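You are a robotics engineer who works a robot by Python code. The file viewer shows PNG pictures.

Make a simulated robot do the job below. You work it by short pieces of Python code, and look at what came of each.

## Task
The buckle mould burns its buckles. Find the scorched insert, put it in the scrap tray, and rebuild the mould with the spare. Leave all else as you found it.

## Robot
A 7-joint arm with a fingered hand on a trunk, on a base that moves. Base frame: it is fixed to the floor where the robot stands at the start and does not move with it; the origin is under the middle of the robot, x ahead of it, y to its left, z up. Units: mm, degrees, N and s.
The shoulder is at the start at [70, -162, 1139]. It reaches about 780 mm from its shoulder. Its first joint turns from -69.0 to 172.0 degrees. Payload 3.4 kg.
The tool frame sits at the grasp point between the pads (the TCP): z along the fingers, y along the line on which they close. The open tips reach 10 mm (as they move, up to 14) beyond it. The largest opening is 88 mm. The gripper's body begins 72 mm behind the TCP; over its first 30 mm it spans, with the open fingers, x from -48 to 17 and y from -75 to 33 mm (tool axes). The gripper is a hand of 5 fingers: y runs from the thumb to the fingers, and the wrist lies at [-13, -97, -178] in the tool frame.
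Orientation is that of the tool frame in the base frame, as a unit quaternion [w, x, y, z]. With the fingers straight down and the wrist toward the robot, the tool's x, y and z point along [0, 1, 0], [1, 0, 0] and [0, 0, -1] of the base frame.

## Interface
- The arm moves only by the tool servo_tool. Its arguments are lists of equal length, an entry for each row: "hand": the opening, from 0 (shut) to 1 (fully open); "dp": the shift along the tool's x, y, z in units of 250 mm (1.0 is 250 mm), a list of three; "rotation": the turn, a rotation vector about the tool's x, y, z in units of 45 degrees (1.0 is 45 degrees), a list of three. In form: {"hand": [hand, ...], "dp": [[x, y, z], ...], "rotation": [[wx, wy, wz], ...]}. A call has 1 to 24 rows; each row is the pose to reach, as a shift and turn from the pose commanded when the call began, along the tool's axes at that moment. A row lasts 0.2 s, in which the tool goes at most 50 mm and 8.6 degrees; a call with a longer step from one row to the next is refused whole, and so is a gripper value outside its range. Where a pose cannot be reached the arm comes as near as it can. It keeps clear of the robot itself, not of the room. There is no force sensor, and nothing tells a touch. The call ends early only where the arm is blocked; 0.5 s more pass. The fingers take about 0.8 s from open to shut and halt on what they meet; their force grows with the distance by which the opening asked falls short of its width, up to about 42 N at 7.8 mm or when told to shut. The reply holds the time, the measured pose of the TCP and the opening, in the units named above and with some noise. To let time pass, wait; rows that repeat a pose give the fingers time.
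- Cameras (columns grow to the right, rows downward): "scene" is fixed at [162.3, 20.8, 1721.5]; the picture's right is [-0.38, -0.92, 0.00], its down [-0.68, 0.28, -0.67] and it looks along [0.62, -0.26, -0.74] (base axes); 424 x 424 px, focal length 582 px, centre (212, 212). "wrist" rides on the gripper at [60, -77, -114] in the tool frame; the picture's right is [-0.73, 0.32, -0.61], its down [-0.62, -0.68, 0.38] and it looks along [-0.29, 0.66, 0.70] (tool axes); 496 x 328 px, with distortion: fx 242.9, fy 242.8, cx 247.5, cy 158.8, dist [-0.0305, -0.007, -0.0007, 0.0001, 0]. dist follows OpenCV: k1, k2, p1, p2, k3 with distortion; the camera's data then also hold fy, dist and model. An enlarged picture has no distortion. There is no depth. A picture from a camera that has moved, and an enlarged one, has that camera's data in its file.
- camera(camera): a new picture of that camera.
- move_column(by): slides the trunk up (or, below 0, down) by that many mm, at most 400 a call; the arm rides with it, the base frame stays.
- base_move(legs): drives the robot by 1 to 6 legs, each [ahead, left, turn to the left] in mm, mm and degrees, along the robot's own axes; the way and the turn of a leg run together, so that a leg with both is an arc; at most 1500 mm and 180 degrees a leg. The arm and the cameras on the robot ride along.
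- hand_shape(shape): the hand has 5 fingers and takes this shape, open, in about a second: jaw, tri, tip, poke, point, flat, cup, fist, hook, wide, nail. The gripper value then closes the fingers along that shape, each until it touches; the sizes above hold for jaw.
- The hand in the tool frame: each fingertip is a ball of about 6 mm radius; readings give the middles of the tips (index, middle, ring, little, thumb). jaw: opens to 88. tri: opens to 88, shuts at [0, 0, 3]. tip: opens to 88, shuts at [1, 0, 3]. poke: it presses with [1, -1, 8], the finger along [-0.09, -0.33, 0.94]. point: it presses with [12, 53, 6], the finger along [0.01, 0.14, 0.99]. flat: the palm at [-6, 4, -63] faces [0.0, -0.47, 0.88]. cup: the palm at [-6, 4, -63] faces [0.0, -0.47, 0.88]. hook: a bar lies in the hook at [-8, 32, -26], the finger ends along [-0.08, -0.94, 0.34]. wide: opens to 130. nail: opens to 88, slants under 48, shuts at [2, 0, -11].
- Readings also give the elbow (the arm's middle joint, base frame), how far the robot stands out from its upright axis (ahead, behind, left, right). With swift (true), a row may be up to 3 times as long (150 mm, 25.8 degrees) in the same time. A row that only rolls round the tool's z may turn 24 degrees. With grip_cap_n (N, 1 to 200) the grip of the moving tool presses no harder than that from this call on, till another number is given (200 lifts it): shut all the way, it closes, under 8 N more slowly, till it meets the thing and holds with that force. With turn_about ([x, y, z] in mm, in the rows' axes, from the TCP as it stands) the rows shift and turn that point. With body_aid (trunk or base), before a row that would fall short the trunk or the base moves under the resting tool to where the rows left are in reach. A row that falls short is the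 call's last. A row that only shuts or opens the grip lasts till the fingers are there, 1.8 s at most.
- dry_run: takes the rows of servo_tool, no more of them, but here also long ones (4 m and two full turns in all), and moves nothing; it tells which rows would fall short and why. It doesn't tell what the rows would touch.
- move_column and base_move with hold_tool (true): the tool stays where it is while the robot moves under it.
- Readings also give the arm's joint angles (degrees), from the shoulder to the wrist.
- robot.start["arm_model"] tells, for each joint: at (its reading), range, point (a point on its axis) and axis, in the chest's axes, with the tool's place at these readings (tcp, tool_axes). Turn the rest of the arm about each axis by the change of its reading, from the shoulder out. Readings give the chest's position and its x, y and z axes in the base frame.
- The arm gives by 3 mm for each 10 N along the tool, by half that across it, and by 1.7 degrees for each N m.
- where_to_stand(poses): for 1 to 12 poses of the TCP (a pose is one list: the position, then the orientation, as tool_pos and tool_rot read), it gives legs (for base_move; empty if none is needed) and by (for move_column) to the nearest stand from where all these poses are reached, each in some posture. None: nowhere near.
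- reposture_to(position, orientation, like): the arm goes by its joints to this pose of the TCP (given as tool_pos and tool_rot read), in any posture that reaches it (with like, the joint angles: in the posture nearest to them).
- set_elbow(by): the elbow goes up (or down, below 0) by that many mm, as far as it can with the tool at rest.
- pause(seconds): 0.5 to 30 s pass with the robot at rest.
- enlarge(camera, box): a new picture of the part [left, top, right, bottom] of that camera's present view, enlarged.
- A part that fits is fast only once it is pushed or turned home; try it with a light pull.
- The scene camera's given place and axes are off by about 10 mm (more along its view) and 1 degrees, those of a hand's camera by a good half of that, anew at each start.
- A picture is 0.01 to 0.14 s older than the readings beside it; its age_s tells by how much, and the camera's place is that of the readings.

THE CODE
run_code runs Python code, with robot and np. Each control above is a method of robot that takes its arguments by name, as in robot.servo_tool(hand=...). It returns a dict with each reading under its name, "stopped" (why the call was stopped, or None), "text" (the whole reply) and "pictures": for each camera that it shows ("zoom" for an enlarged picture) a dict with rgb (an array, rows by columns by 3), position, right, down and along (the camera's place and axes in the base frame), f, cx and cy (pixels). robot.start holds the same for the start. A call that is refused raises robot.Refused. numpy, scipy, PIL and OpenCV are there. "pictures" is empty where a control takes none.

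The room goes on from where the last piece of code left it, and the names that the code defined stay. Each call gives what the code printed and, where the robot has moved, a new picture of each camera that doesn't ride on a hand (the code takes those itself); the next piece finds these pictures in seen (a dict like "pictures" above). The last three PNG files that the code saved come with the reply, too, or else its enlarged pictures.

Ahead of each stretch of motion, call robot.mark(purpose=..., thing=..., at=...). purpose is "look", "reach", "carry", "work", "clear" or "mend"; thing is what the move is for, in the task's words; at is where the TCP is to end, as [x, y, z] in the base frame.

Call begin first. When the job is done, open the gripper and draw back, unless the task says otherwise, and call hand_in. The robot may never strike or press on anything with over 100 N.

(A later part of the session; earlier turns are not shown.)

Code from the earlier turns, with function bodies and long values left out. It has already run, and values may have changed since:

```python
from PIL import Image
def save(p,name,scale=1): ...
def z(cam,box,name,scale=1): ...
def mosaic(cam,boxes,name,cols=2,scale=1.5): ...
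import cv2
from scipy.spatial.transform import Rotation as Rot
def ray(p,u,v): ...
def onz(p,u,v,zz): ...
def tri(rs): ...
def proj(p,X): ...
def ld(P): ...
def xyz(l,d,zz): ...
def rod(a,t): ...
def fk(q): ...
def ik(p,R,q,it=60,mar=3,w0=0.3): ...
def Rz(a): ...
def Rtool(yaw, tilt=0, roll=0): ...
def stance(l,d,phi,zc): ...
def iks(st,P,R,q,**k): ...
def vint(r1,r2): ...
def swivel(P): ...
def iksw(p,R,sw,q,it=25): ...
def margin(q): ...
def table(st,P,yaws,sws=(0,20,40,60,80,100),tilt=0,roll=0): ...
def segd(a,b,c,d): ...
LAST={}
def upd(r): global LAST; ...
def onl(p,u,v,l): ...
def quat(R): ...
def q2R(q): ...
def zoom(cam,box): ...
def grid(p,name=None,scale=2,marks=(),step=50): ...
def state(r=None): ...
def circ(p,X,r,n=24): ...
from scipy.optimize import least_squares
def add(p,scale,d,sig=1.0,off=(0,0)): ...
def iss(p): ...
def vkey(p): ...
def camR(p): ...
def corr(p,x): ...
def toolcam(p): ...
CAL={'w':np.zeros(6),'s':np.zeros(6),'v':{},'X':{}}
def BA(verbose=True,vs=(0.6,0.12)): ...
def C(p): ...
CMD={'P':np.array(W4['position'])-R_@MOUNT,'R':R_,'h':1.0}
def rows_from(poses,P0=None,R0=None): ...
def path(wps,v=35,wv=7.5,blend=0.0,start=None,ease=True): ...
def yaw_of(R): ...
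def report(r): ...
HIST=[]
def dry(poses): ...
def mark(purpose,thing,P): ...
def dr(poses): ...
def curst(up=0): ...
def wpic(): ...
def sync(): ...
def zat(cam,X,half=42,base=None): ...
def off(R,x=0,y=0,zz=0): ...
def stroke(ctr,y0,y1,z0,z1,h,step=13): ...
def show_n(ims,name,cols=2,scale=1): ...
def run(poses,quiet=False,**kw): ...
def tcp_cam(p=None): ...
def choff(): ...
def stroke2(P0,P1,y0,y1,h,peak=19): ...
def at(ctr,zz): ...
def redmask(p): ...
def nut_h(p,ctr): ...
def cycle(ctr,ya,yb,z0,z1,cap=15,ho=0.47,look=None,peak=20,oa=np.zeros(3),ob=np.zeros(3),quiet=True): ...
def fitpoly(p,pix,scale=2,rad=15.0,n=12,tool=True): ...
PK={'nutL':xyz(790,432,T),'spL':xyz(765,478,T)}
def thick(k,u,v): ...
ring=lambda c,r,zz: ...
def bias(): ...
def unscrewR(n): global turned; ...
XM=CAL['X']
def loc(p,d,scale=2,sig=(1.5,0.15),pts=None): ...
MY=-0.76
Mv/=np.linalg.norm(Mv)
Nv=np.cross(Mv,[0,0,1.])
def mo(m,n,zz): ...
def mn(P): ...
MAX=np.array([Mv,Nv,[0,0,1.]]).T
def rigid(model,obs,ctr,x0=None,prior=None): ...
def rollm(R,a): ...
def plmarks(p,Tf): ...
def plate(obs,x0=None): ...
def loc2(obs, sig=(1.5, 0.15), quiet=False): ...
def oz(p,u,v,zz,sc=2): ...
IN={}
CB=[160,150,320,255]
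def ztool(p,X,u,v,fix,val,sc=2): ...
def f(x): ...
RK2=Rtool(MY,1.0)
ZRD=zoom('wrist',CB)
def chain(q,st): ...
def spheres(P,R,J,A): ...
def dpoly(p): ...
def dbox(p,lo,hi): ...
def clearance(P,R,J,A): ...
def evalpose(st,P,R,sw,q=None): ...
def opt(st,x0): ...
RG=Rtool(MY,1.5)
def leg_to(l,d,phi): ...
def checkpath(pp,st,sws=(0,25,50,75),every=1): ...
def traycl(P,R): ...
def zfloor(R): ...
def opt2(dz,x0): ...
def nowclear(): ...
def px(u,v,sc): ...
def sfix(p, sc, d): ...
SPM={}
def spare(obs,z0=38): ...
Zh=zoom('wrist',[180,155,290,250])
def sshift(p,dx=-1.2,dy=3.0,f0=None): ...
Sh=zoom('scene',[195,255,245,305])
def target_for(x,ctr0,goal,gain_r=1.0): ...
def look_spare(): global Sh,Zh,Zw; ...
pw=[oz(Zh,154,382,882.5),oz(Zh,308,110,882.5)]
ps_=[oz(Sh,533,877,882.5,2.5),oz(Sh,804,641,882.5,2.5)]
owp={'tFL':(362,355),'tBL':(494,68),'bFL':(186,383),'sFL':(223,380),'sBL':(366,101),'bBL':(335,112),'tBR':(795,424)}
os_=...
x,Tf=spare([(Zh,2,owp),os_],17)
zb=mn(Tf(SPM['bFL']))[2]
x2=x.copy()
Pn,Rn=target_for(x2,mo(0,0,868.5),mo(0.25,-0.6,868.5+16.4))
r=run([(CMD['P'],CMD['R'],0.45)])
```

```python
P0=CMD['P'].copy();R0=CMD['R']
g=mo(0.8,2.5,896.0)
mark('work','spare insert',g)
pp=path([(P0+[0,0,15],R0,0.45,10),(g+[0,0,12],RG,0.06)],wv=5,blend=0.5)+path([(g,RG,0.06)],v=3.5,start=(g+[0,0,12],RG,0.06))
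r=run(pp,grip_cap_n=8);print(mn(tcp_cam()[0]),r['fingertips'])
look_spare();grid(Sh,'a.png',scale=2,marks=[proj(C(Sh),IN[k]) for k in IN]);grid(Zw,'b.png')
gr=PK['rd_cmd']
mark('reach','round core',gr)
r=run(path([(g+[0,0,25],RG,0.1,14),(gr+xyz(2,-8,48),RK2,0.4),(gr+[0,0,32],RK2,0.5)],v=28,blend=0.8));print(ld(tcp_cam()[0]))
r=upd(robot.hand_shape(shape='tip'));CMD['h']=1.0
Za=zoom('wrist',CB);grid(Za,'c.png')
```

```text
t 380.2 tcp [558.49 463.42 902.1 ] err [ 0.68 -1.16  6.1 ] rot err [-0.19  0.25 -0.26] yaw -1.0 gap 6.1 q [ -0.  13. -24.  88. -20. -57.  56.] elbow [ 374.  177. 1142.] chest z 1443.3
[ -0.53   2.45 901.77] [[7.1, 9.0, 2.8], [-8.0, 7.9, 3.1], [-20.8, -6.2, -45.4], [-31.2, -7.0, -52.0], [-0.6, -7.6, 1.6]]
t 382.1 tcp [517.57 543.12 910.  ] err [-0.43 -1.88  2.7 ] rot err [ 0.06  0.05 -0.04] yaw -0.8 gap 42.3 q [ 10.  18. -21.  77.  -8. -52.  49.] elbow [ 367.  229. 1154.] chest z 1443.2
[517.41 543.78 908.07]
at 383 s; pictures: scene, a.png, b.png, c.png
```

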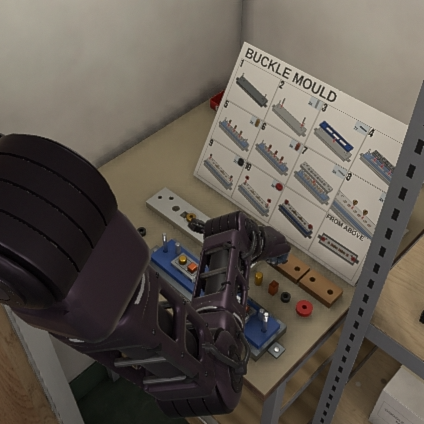

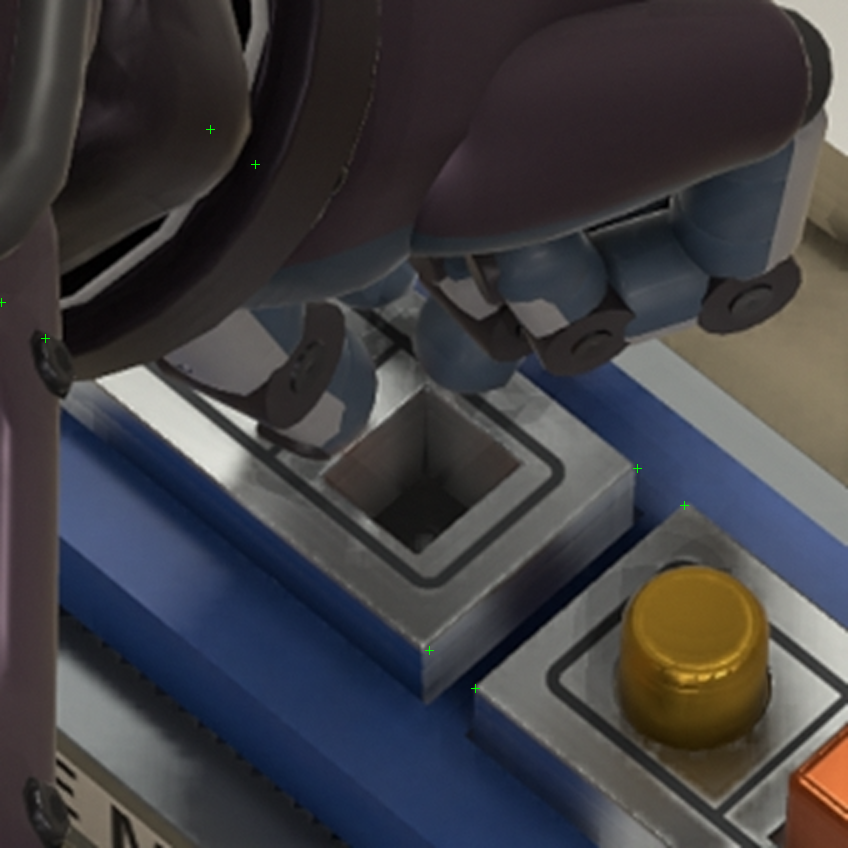

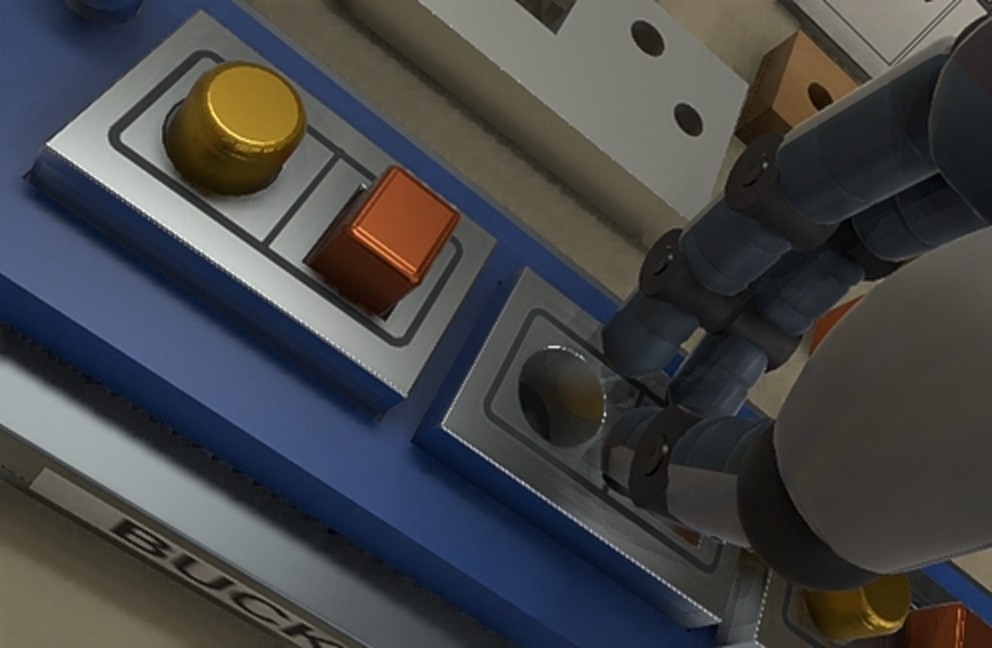

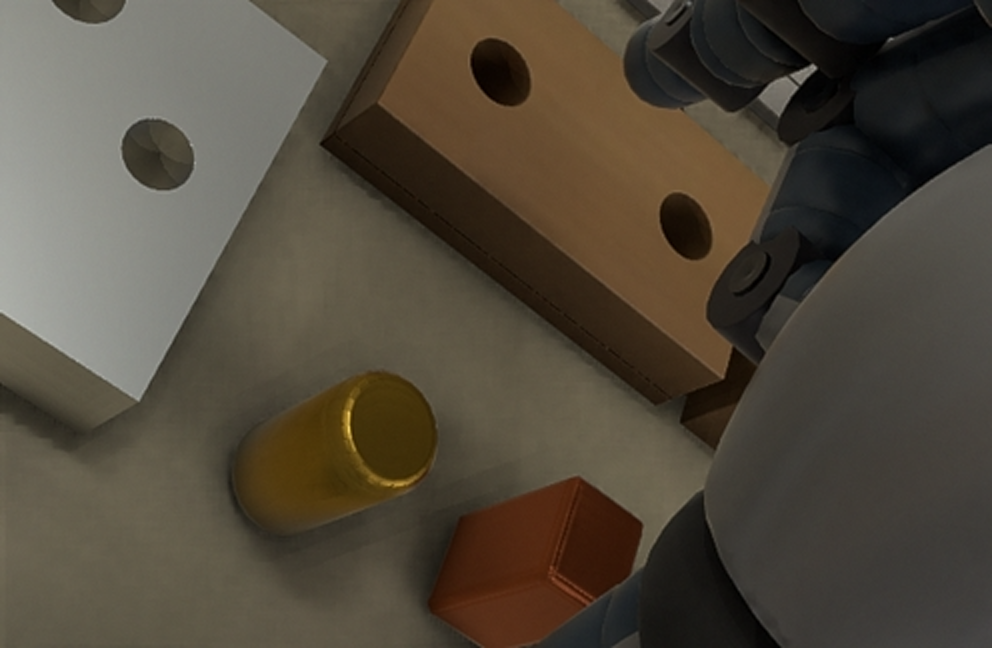

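```python
def rel(p,u,v,zz,sc=2):
    """world offset from the TCP to a point of known height seen in a wrist picture"""
    X=onz(corr(p,CAL['w']),*px(u,v,sc),zz);return X-tcp_cam(p)[0],X
d_,X=rel(Za,395,430,876.6);print(ld(d_),ld(X));print('at release',ld(rel(ZRD,560,362,876.6)[1]),ld(rel(ZRD,560,362,876.6)[0]))
XSQ=rel(Za,596,540,876.6)[1];print('square',ld(XSQ))
RK2=Rtool(MY,2.0)
g=CMD['P']+d_+[0,0,-1.2]-0.6*Mv+0.5*Nv;assert np.linalg.norm(d_[:2])<5 and -36<d_[2]<-27
r=run(path([(g+[0,0,14],RK2,0.31),(g,RK2,0.29,7)],v=12,blend=0.5));print(ld(tcp_cam()[0]),r['fingertips'])
Za=zoom('wrist',CB);grid(Za,'a.png')
```

```text
[  0.81   0.62 -31.27] [518.31 544.11 876.6 ]
at release [519.43 544.8  876.6 ] [ 2.08 -1.38  2.01]
square [487.26 547.59 876.6 ]
t 385.0 tcp [517.91 544.36 876.9 ] err [-0.3  -1.76  2.07] rot err [ 0.36  0.03 -0.27] yaw -1.0 gap 25.9 q [ 11.  16. -21.  67. -11. -44.  51.] elbow [ 385.  233. 1155.] chest z 1443.2
[517.73 544.71 875.68] [[0.6, 17.7, 3.7], [-7.8, -2.9, -40.2], [-20.4, -6.0, -47.1], [-31.2, -7.0, -52.0], [-0.5, -20.0, 3.8]]
at 385 s; pictures: scene, a.png
```

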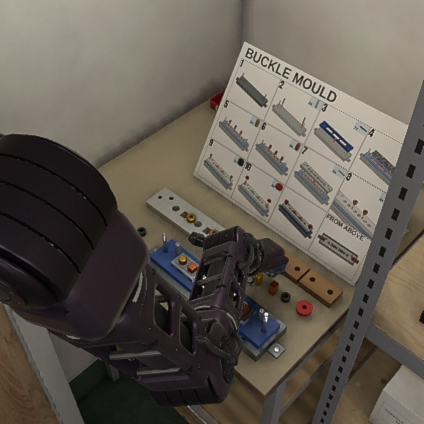

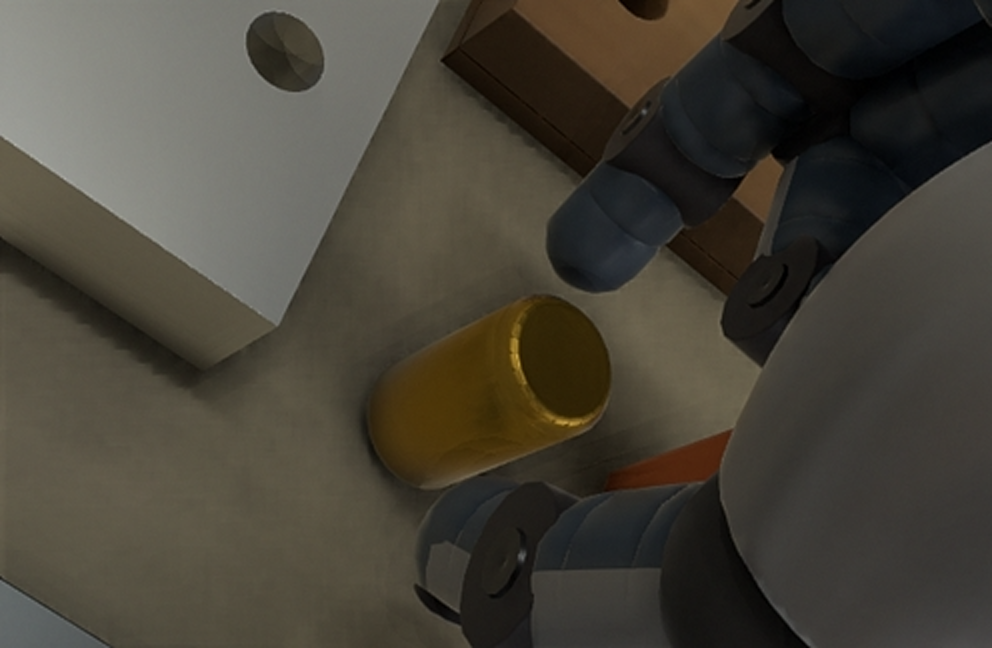

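```python
import inspect
RK2=CMD['R'].copy();P0=CMD['P'].copy()
print(ld(P0),mn(P0),ld(mo(12.4,0,900)))
mark('reach','round core',P0)
run([(P0,RK2,0.0)],grip_cap_n=9)
g0=wpic();zg0=zoom('wrist',CB)
print(LAST['finger_gap'],LAST['fingertips'])
assert 9<LAST['finger_gap']<16
Pa=mo(12.4,0,926)
mark('carry','round core',Pa)
run(path([(P0+[0,0,30],RK2,0,22),(at(P0+0.15*(Pa-P0),936),RK2,0),(at(P0+0.85*(Pa-P0),936),RK2,0),(Pa,RK2,0,20)],v=32,blend=0.5))
g1=wpic();zg1=zoom('wrist',CB);sg1=zoom('scene',[180,245,240,305])
show_n([zg0,zg1],'a.png',cols=2,scale=1);grid(g1,'b.png',2);grid(sg1,'c.png',1)
print(zg1['rgb'].shape,sg1['rgb'].shape)
```

```text
[518.2  546.11 874.83] [-37.72  84.55 874.83] [569.44 462.23 900.  ]
t 386.5 tcp [517.81 544.32 876.9 ] err [-0.39 -1.8   2.07] rot err [ 0.36  0.03 -0.27] yaw -1.0 gap 13.6 q [ 11.  16. -21.  67. -11. -44.  51.] elbow [ 385.  233. 1155.] chest z 1443.2
13.6 [[1.3, 11.8, 2.1], [-6.3, -3.0, -45.4], [-21.3, -6.4, -50.9], [-30.0, -7.2, -56.3], [0.2, -9.6, 1.2]]
t 388.3 tcp [568.94 460.42 925.7 ] err [-0.5  -1.81 -0.3 ] rot err [ 0.25  0.01 -0.27] yaw -1.0 gap 13.5 q [ -0.  13. -25.  94. -19. -63.  55.] elbow [ 379.  172. 1138.] chest z 1442.8
(324, 496, 3) (424, 424, 3)
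at 388 s; pictures: scene, a.png, b.png, c.png
```

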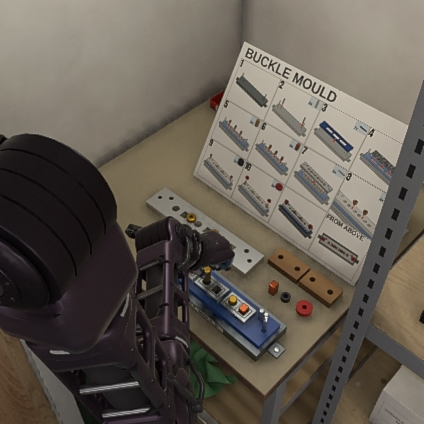

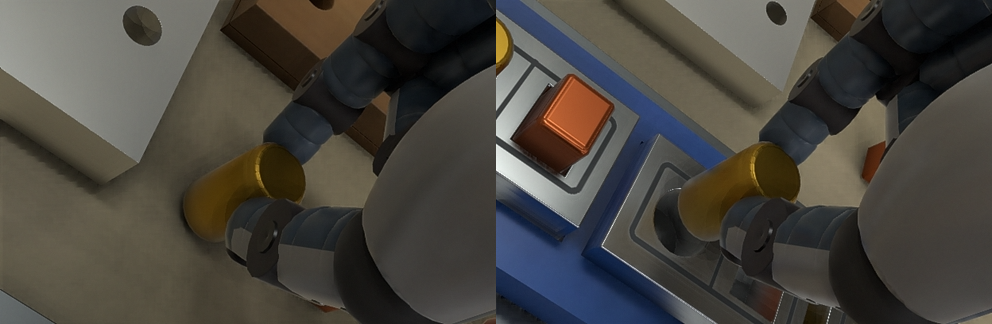

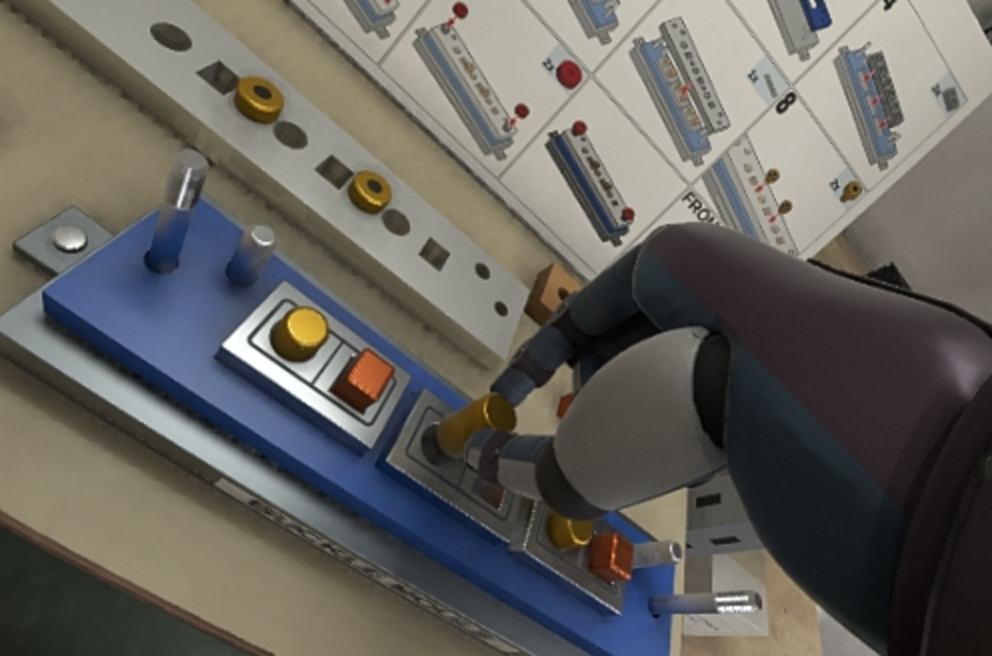

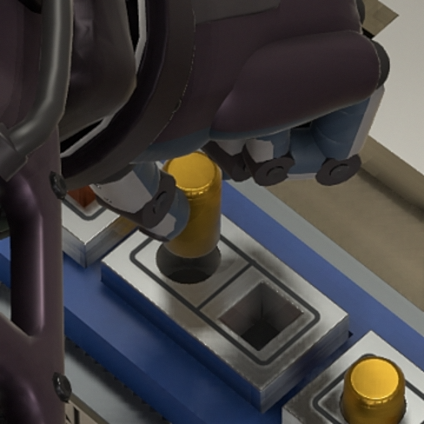

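```python
print({k:mn(v).round(1) for k,v in IN.items()})
print({k:mn(v).round(1) for k,v in XM.items()})
grid(zg1,'a.png',2);grid(sg1,'c.png',2)
```

```text
{'1FL': array([ 89.9, -15.7, 890.7]), '1BL': array([ 89.8,  15.6, 890.7]), '1BR': array([ 34.4,  15.7, 890.7]), '1FR': array([ 34.4, -15.6, 890.7]), '2FL': array([ 27.8, -15.7, 890.7]), '2BL': array([ 27.7,  15.6, 890.7]), '2BR': array([-27.8,  15.7, 890.7]), '2FR': array([-27.7, -15.6, 890.7]), '3FL': array([-34.4, -15.7, 890.7]), '3BL': array([-34.4,  15.6, 890.7]), '3BR': array([-89.9,  15.7, 890.7]), '3FR': array([-89.8, -15.6, 890.7])}
{'baFL': array([139.6, -39.8, 868.4]), 'baFR': array([-139.6,  -39.6,  868.4]), 'blFL': array([133.8, -28.3, 882.1]), 'bu1': array([ 30.9,  -0.1, 915.9]), 'bu2': array([-31. ,  -0.2, 915.9]), 'dowL': array([102. ,  13.9, 906.7]), 'k1': array([-34. , 152.3, 861.5]), 'k2': array([-74.8, 151.5, 862.6]), 'k3': array([-109.8,  152.1,  863. ]), 'k4': array([-150. ,  151.9,  863.3]), 'nutL': array([121.1,  -0. , 931.5]), 'nutR': array([-121.1,    0. ,  931.4]), 'p1': array([ 241.2,  332.5, 1087.6]), 'p9': array([241.3, 201.7, 859.3]), 'plFL': array([133.7, -28.1, 906.7]), 'plFR': array([-134.4,  -28.2,  906.7]), 'rh1': array([ 74.4,  -0.1, 906.7]), 's1FL': array([ 56.6,  -8. , 906.7]), 's1FR': array([ 42.6,  -8. , 906.7]), 's2BL': array([ -5.7,   7.9, 906.7]), 's2FL': array([ -5.7,  -8. , 906.7]), 's3BL': array([-67.8,   7.8, 906.7]), 's3BR': array([-81.8,   7.9, 906.7]), 's3FL': array([-67.8,  -8.1, 906.7]), 's3FR': array([-81.8,  -8.1, 906.7]), 'shTL': array([ 250.4,  347.8, 1114. ]), 'spFL': array([360.9, 287.8, 869.3]), 'spFR': array([326.9, 331.8, 869.3]), 'spNL': array([335.4, 268.8, 869.4]), 'tc': array([418.1, -72.9, 847.6]), 'studL': array([121.1,  -0. , 930.8]), 'studR': array([-121.1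,    0. ,  930.8]), 'dowR': array([-102.4,   14.1,  906.7]), 'plBR': array([-134.7,   28. ,  906.7])}
at 388 s; pictures: a.png, c.png
```

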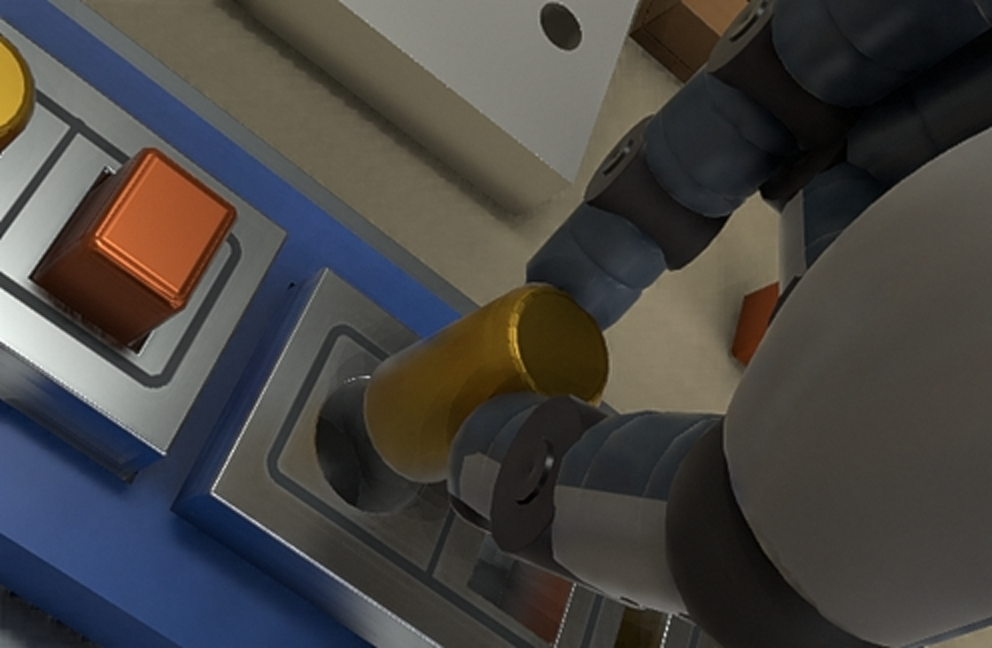

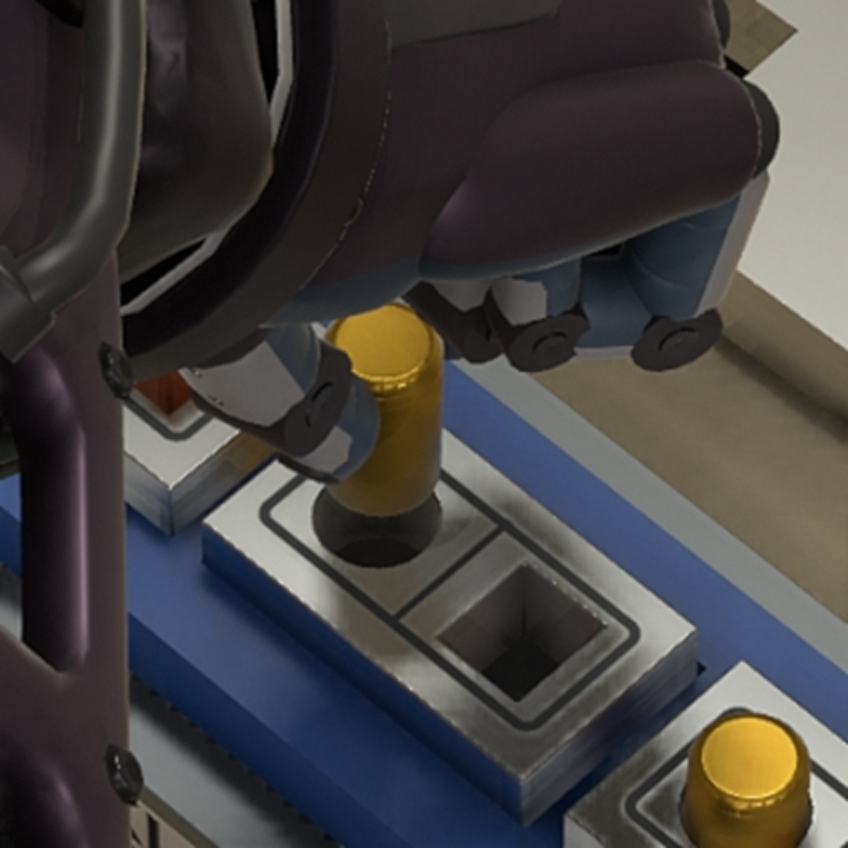

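```python
from scipy.spatial import ConvexHull
def sil(p,pts,uv,sc):
    q=np.array([proj(p,X) for X in pts]);H=ConvexHull(q);return np.array([(H.equations[:,:2]@px(u,v,sc)+H.equations[:,2]).max() for u,v in uv])
def drawhull(p,pts,im,sc,col=(0,255,0)):
    q=np.array([proj(p,X) for X in pts]);H=ConvexHull(q);v=((q[H.vertices]+.5)*sc-.5)
    cv2.polylines(im,[np.round(v*16).astype(np.int32)],True,col,1,cv2.LINE_AA,4)
def cylpts(r,L,ch=0.7,n=48):
    a=np.linspace(0,2*np.pi,n,endpoint=False);c=np.c_[np.cos(a),np.sin(a),0*a]
    return np.vstack([c*(r-ch),c*r+[0,0,ch],c*r+[0,0,L-ch],c*(r-ch)+[0,0,L]])
def place(pts,x): # x: m,n,z of the bottom centre, rotvec (deg) in mould axes
    return (MAX@Rot.from_rotvec(x[3:6],degrees=True).as_matrix()@pts.T).T+mo(*x[:3])
loc2([(zg1,2,[(IN['2FL'],212,492),(IN['2BL'],327,268),(IN['1FR'],165,454),(IN['1BR'],286,236)]),(g1,2,[(XM['dowL'],263,236),(IN['1FL'],219,347),(IN['1BL'],285,281),(XM['studR'],753,601)])])
sfix(sg1,2,[(IN['2FL'],203,521),(IN['2FR'],525,777),(IN['2BR'],697,629),(IN['3BL'],744,661),(IN['1FR'],168,486),(IN['3FL'],565,812)])
CY=cylpts(7,28)
w_uv=[(540,284),(580,305),(603,340),(608,365),(600,392),(500,298),(440,331),(390,358),(368,385),(364,412),(375,448),(400,474),(425,483)]
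s_uv=[(443,360),(441,420),(441,470),(385,515),(350,507),(420,503),(330,485),(385,304),(355,312),(330,340),(425,320)]
def f(x):
    pts=place(CY,np.r_[x,0]);return np.r_[sil(C(zg1),pts,w_uv,2),sil(C(sg1),pts,s_uv,2)]
s=least_squares(f,[12.4,0,899,0,0]);print(s.x,np.abs(s.fun).max(),s.fun.round(1))
ia=grid(zg1,None,2);ib=grid(sg1,None,2)
for p,im in((zg1,ia),(sg1,ib)):
    drawhull(C(p),place(CY,np.r_[s.x,0]),im,2);drawhull(C(p),place(cylpts(8,0.01,0),[12.4,0,890.7,0,0,0]),im,2,(255,0,255))
Image.fromarray(ia).save('a.png');Image.fromarray(ib).save('c.png')
```

```text
loc: shift [0.44 1.29 1.32] rot [ 0.01  0.09 -0.  ] res 1.5 tcp(mn) [ 11.83  -0.48 926.37] bias(mn) [-0.57 -0.48  0.37] rot err [ 0.33 -0.02 -0.22]
scene fix [-2.34  2.74] res 2.91
[ 12.75   1.36 897.61   0.05   0.4 ] 2.6189494304520053 [ 0.9 -0.6  0.2  0.4 -1.2  2.   1.1  0.6 -1.2 -1.6 -1.3  0.1  2.6  0.7
 -0.4 -0.4 -1.9 -0.5 -2.5  0.9 -2.2 -2.4 -1.  -2.6]
at 388 s; pictures: a.png, c.png
```

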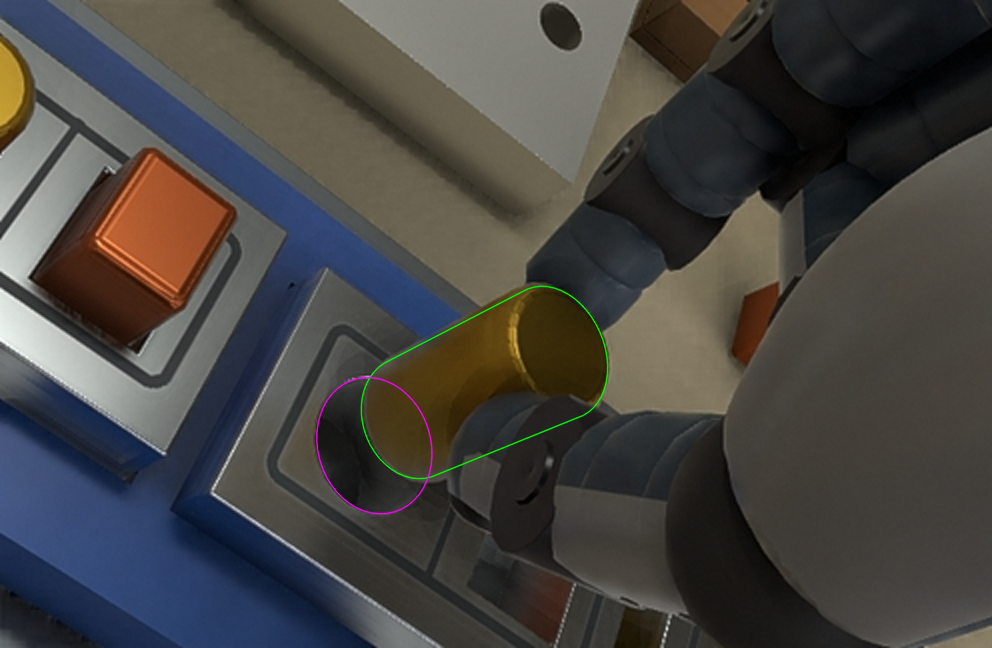

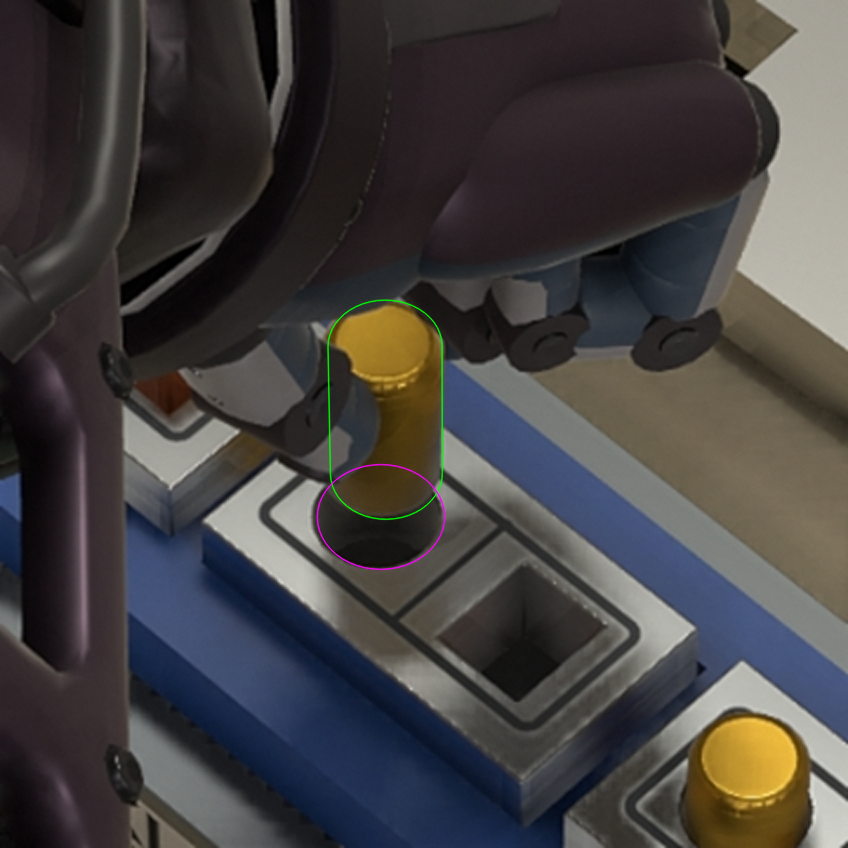

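```python
P1=CMD['P']-1.4*Nv-0.2*Mv;P2=at(P1,902.2)
mark('carry','round core',P2)
run(path([(at(P1,922),RK2,0,4),(at(P1,915),RK2,0,3.5),(P2,RK2,0,6)],v=5))
g2=wpic();zg2=zoom('wrist',CB);sg2=zoom('scene',[180,245,240,305])
grid(zg2,'a.png',2);grid(sg2,'c.png',2)
```

```text
t 390.2 tcp [568.74 459.36 906.6 ] err [-0.51 -1.48  4.4 ] rot err [ 0.02 -0.04 -0.16] yaw -0.9 gap 11.5 q [ -0.  12. -25.  89. -21. -58.  56.] elbow [ 380.  171. 1138.] chest z 1443.0
at 390 s; pictures: scene, a.png, c.png
```

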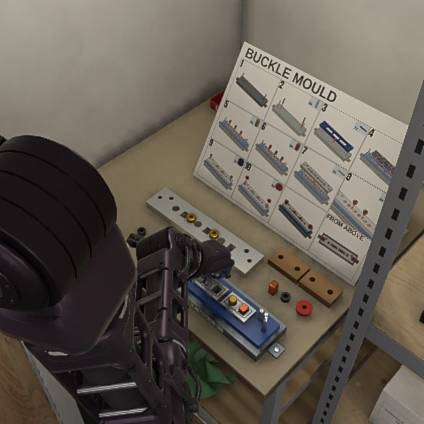

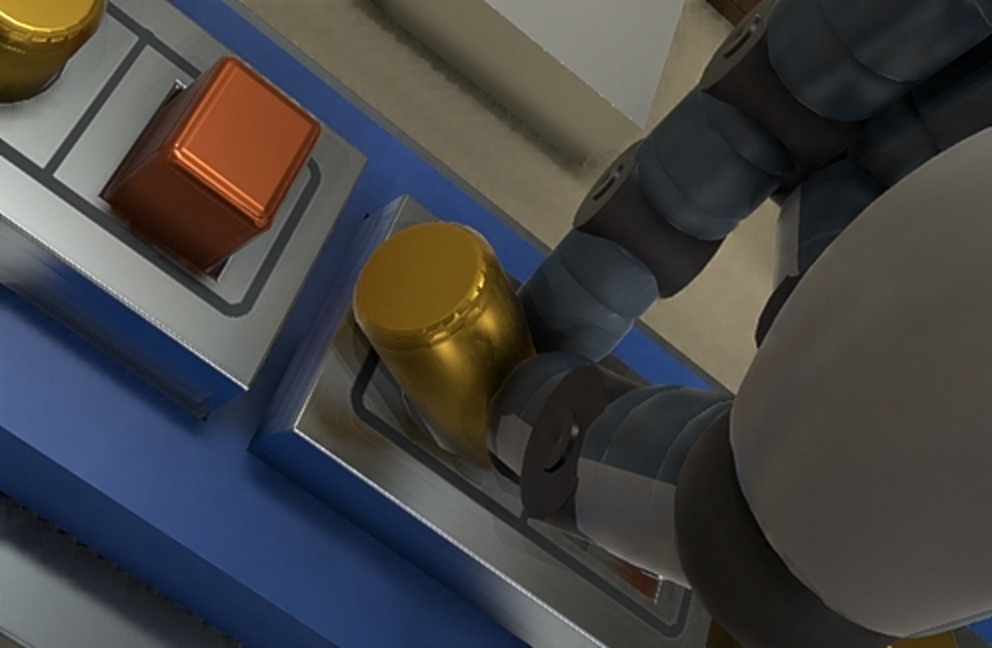

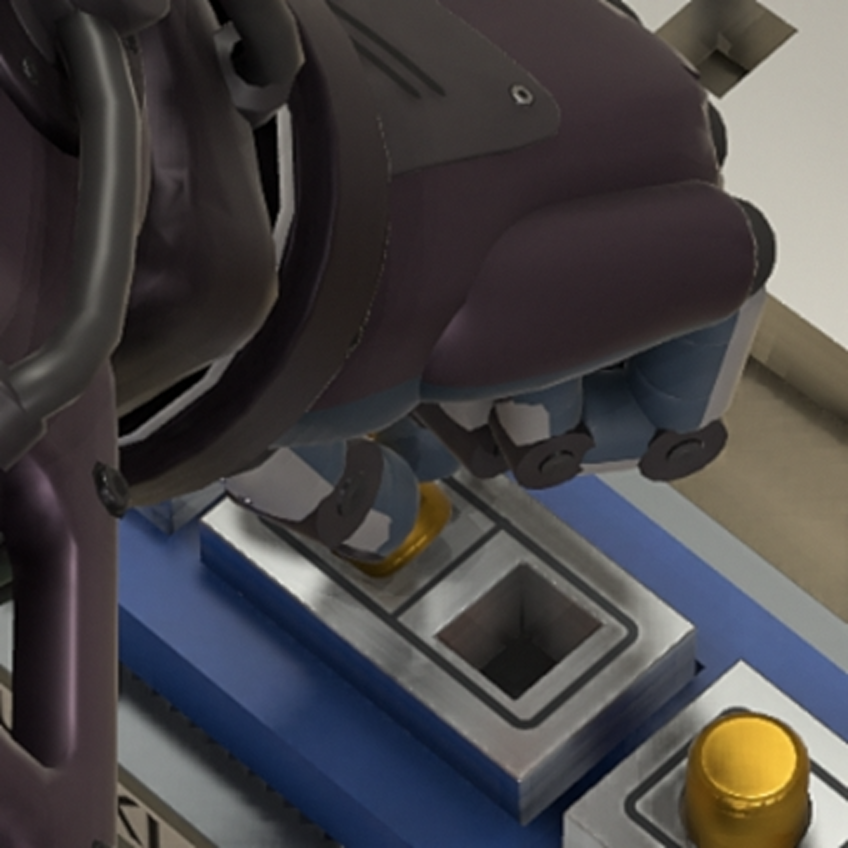

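```python
print(LAST['fingertips'],LAST['finger_gap'])
za=zoom('wrist',[200,170,283,240]);sa=zoom('scene',[195,268,225,298])
grid(za,'a.png',2);grid(sa,'c.png',2);grid(g2,'b.png',2)
for h in HIST[-3:]: print(h[1]['t'],mn(np.array(h[1]['tool_pos'])),mn(h[0]['P']))
```

```text
[[0.9, 7.2, 1.4], [-6.9, -3.1, -47.0], [-21.3, -3.7, -52.8], [-31.2, -4.7, -56.7], [-1.2, -4.9, -0.1]] 11.5
386.5 [-38.13  82.76 876.9 ] [-37.72  84.55 874.83]
388.3 [ 11.88  -1.81 925.7 ] [ 12.4  -0.  926. ]
390.2 [ 11.67  -2.87 906.6 ] [ 12.2  -1.4 902.2]
at 390 s; pictures: a.png, c.png, b.png
```

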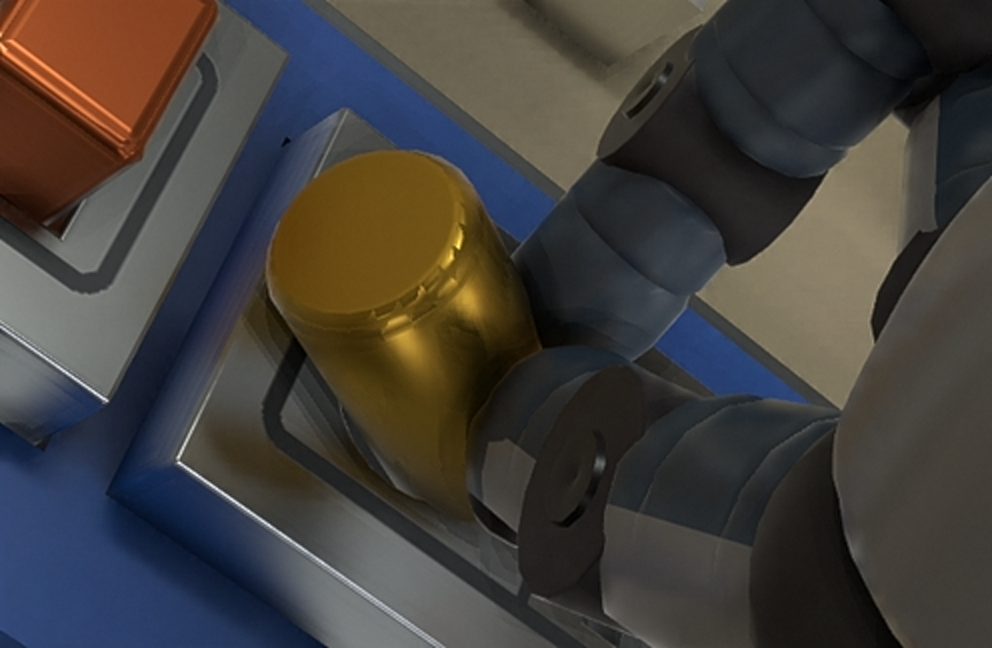

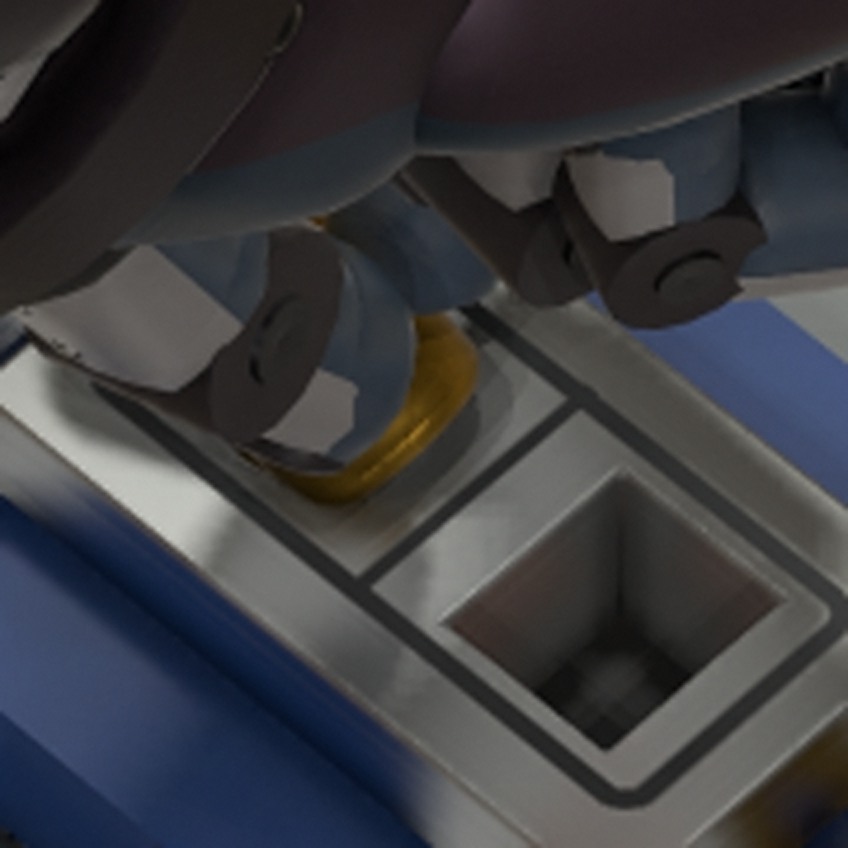

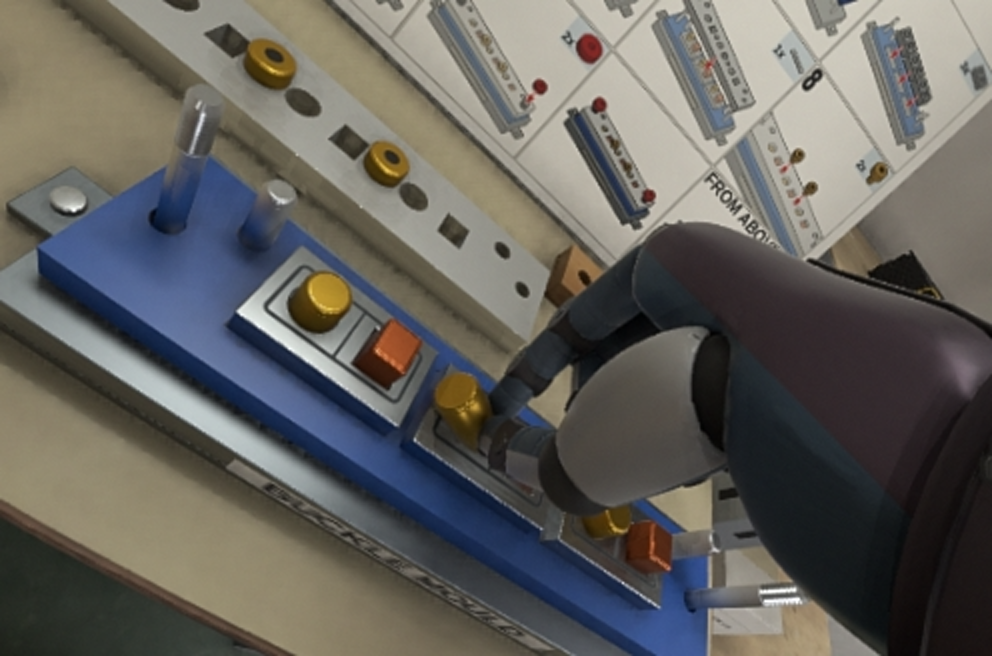

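```python
Pt,Rt=loc2([(zg2,2,[(IN['2FL'],295,430),(IN['2BL'],407,195),(IN['1FR'],247,388),(IN['1BR'],366,154)]),(za,2,[(IN['2FL'],178,461),(IN['2BL'],343,108),(IN['1FR'],106,401),(IN['1BR'],288,54)]),(g2,2,[(XM['dowL'],279,192),(IN['1FL'],236,309),(IN['1BL'],303,246),(XM['studR'],797,594)])])
sfix(sg2,2,[(IN['2FL'],201,519),(IN['2FR'],524,775),(IN['2BR'],696,628),(IN['3BL'],743,660),(IN['3FL'],564,811)])
# sa: same shift, scaled
q=corr(sa,CAL['s'])
SQ=[mo(-12.5+a*7,b*8,890.7) for a,b in((1,-1),(1,1),(-1,1),(-1,-1))]
print([ (proj(C(sg2),X)*2).round() for X in SQ])
sfix(sa,2,[(SQ[0],441,623),(SQ[1],622,468),(SQ[2],785,600),(SQ[3],607,752)])
w_uv=[(395,150),(430,158),(470,188),(495,225),(520,275),(540,340),(330,168),(290,205),(267,265),(275,305),(330,390),(385,470)]
s_uv=[(478,370),(460,335),(460,410),(400,465),(345,503),(300,497)]
CY=cylpts(6.85,28,1.0)
def f(x):
    pts=place(CY,np.r_[x,0]);return np.r_[sil(C(za),pts,w_uv,2),sil(C(sa),pts,s_uv,2)]
best=None
for a in(-45,45):
    s=least_squares(f,[10,0,892,0,a]);print(s.x,s.cost,s.fun.round(1))
    if best is None or s.cost<best.cost: best=s
xc=np.r_[best.x,0];ax=Rot.from_rotvec(xc[3:],degrees=True).apply([0,0,1]);print('axis',ax,'top',xc[:3]+28*ax,'com',xc[:3]+14*ax)
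print(MAX)
print('tips',[mn(Pt+Rt@np.array(t)).round(1) for t in LAST['fingertips']])
ia=grid(za,None,2);ib=grid(sa,None,2)
for p,im in((za,ia),(sa,ib)):
    drawhull(C(p),place(CY,xc),im,2);drawhull(C(p),place(cylpts(8,0.01,0),[12.4,0,890.7,0,0,0]),im,2,(255,0,255))
Image.fromarray(ia).save('a.png');Image.fromarray(ib).save('c.png')
```

```text
loc: shift [1.49 0.53 0.6 ] rot [-0.14  0.21 -0.15] res 3.3 tcp(mn) [ 10.02  -1.67 906.53] bias(mn) [-2.18 -0.27  4.33] rot err [ 0.23 -0.13 -0.31]
scene fix [-2.83  2.38] res 2.9
[array([437., 636.]), array([526., 559.]), array([607., 624.]), array([518., 702.])]
scene fix [-9.21  4.67] res 1.18
[ 14.38   6.73 866.67 -86.75 -33.08] 2873.5964724085484 [  8.4  -0.1  -6.1  -6.9   6.4  35.2  22.6  21.5   6.2 -11.6 -20.8  26.9
  -0.1  19.4 -16.  -29.2   1.5  22.8]
[  6.74   0.82 889.11   9.62  51.92] 85.98462674952923 [ 0.2 -0.2  2.6  5.6  5.6  0.1  0.2  0.1  2.5  5.2  5.3  4.   3.2  2.3
  1.2 -2.  -0.6  2.1]
axis [ 0.78 -0.15  0.6 ] top [ 28.68  -3.25 906.04] com [ 17.71  -1.21 897.58]
[[ 0.92  0.38  0.  ]
 [ 0.38 -0.92  0.  ]
 [ 0.    0.    1.  ]]
tips [array([ 10.9,   5.6, 905.4]), array([  3.2,  -6.3, 953.4]), array([-11.1,  -7.1, 959.2]), array([-21. ,  -8.3, 963.1]), array([  8.8,  -6.6, 906.5])]
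at 390 s; pictures: a.png, c.png
```

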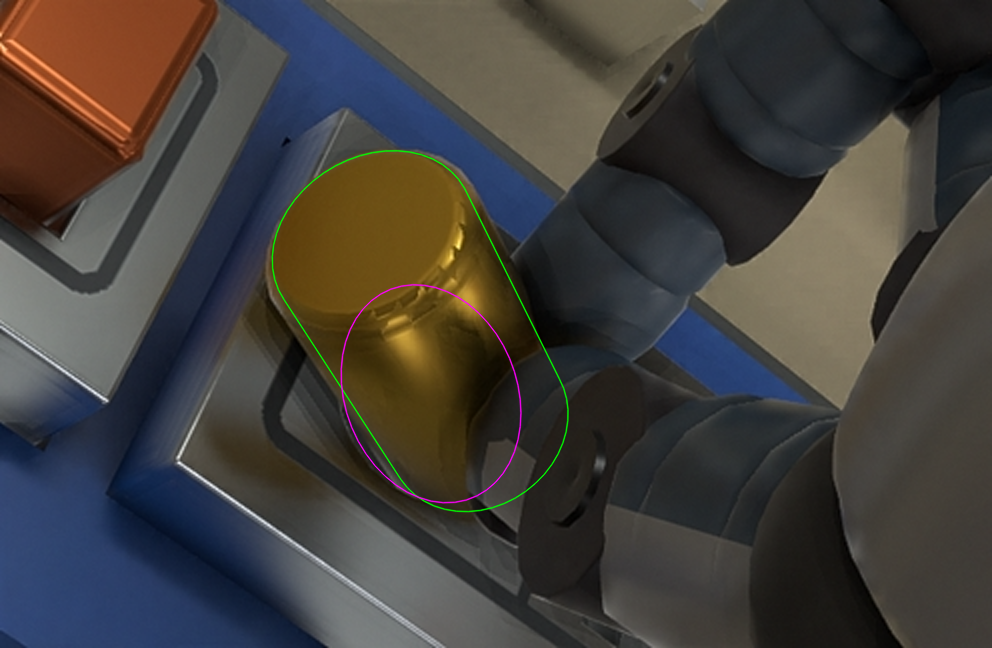

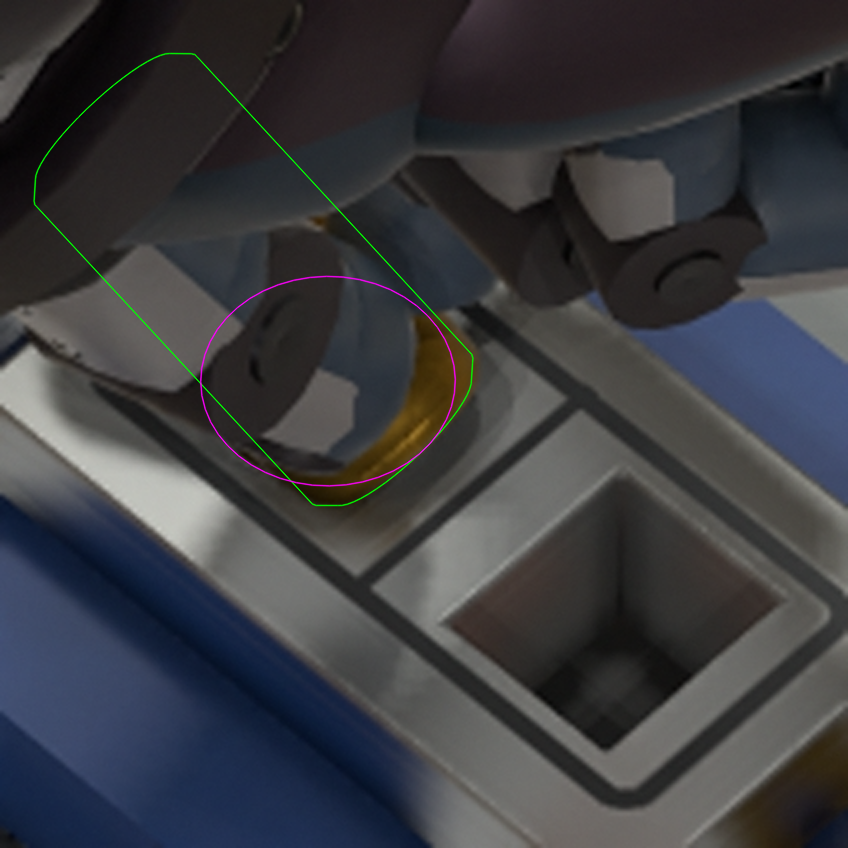

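```python
Pu=mo(10.6,-1.4,906.2);Pv=mo(9,-1.4,914)
mark('mend','round core',Pv)
run(path([(Pu,RK2,0,2.0),(mo(10,-1.4,908.5),RK2,0,1.5),(Pv,RK2,0,3)],v=2))
g3=wpic();za=zoom('wrist',[200,170,283,240]);sa=zoom('scene',[190,263,225,298])
grid(za,'a.png',2);grid(sa,'c.png',2);print(LAST['fingertips'])
```

```text
t 392.3 tcp [566.03 459.6  915.8 ] err [-0.03 -1.19  1.8 ] rot err [ 0.34  0.14 -0.15] yaw -0.9 gap 0.0 q [ -1.  13. -24.  92. -20. -60.  55.] elbow [ 378.  168. 1140.] chest z 1442.6
[[0.4, 3.5, 3.5], [-7.9, -2.9, -39.9], [-21.0, -5.0, -47.5], [-30.8, -7.0, -51.7], [-0.4, -4.8, 2.5]]
at 392 s; pictures: scene, a.png, c.png
```

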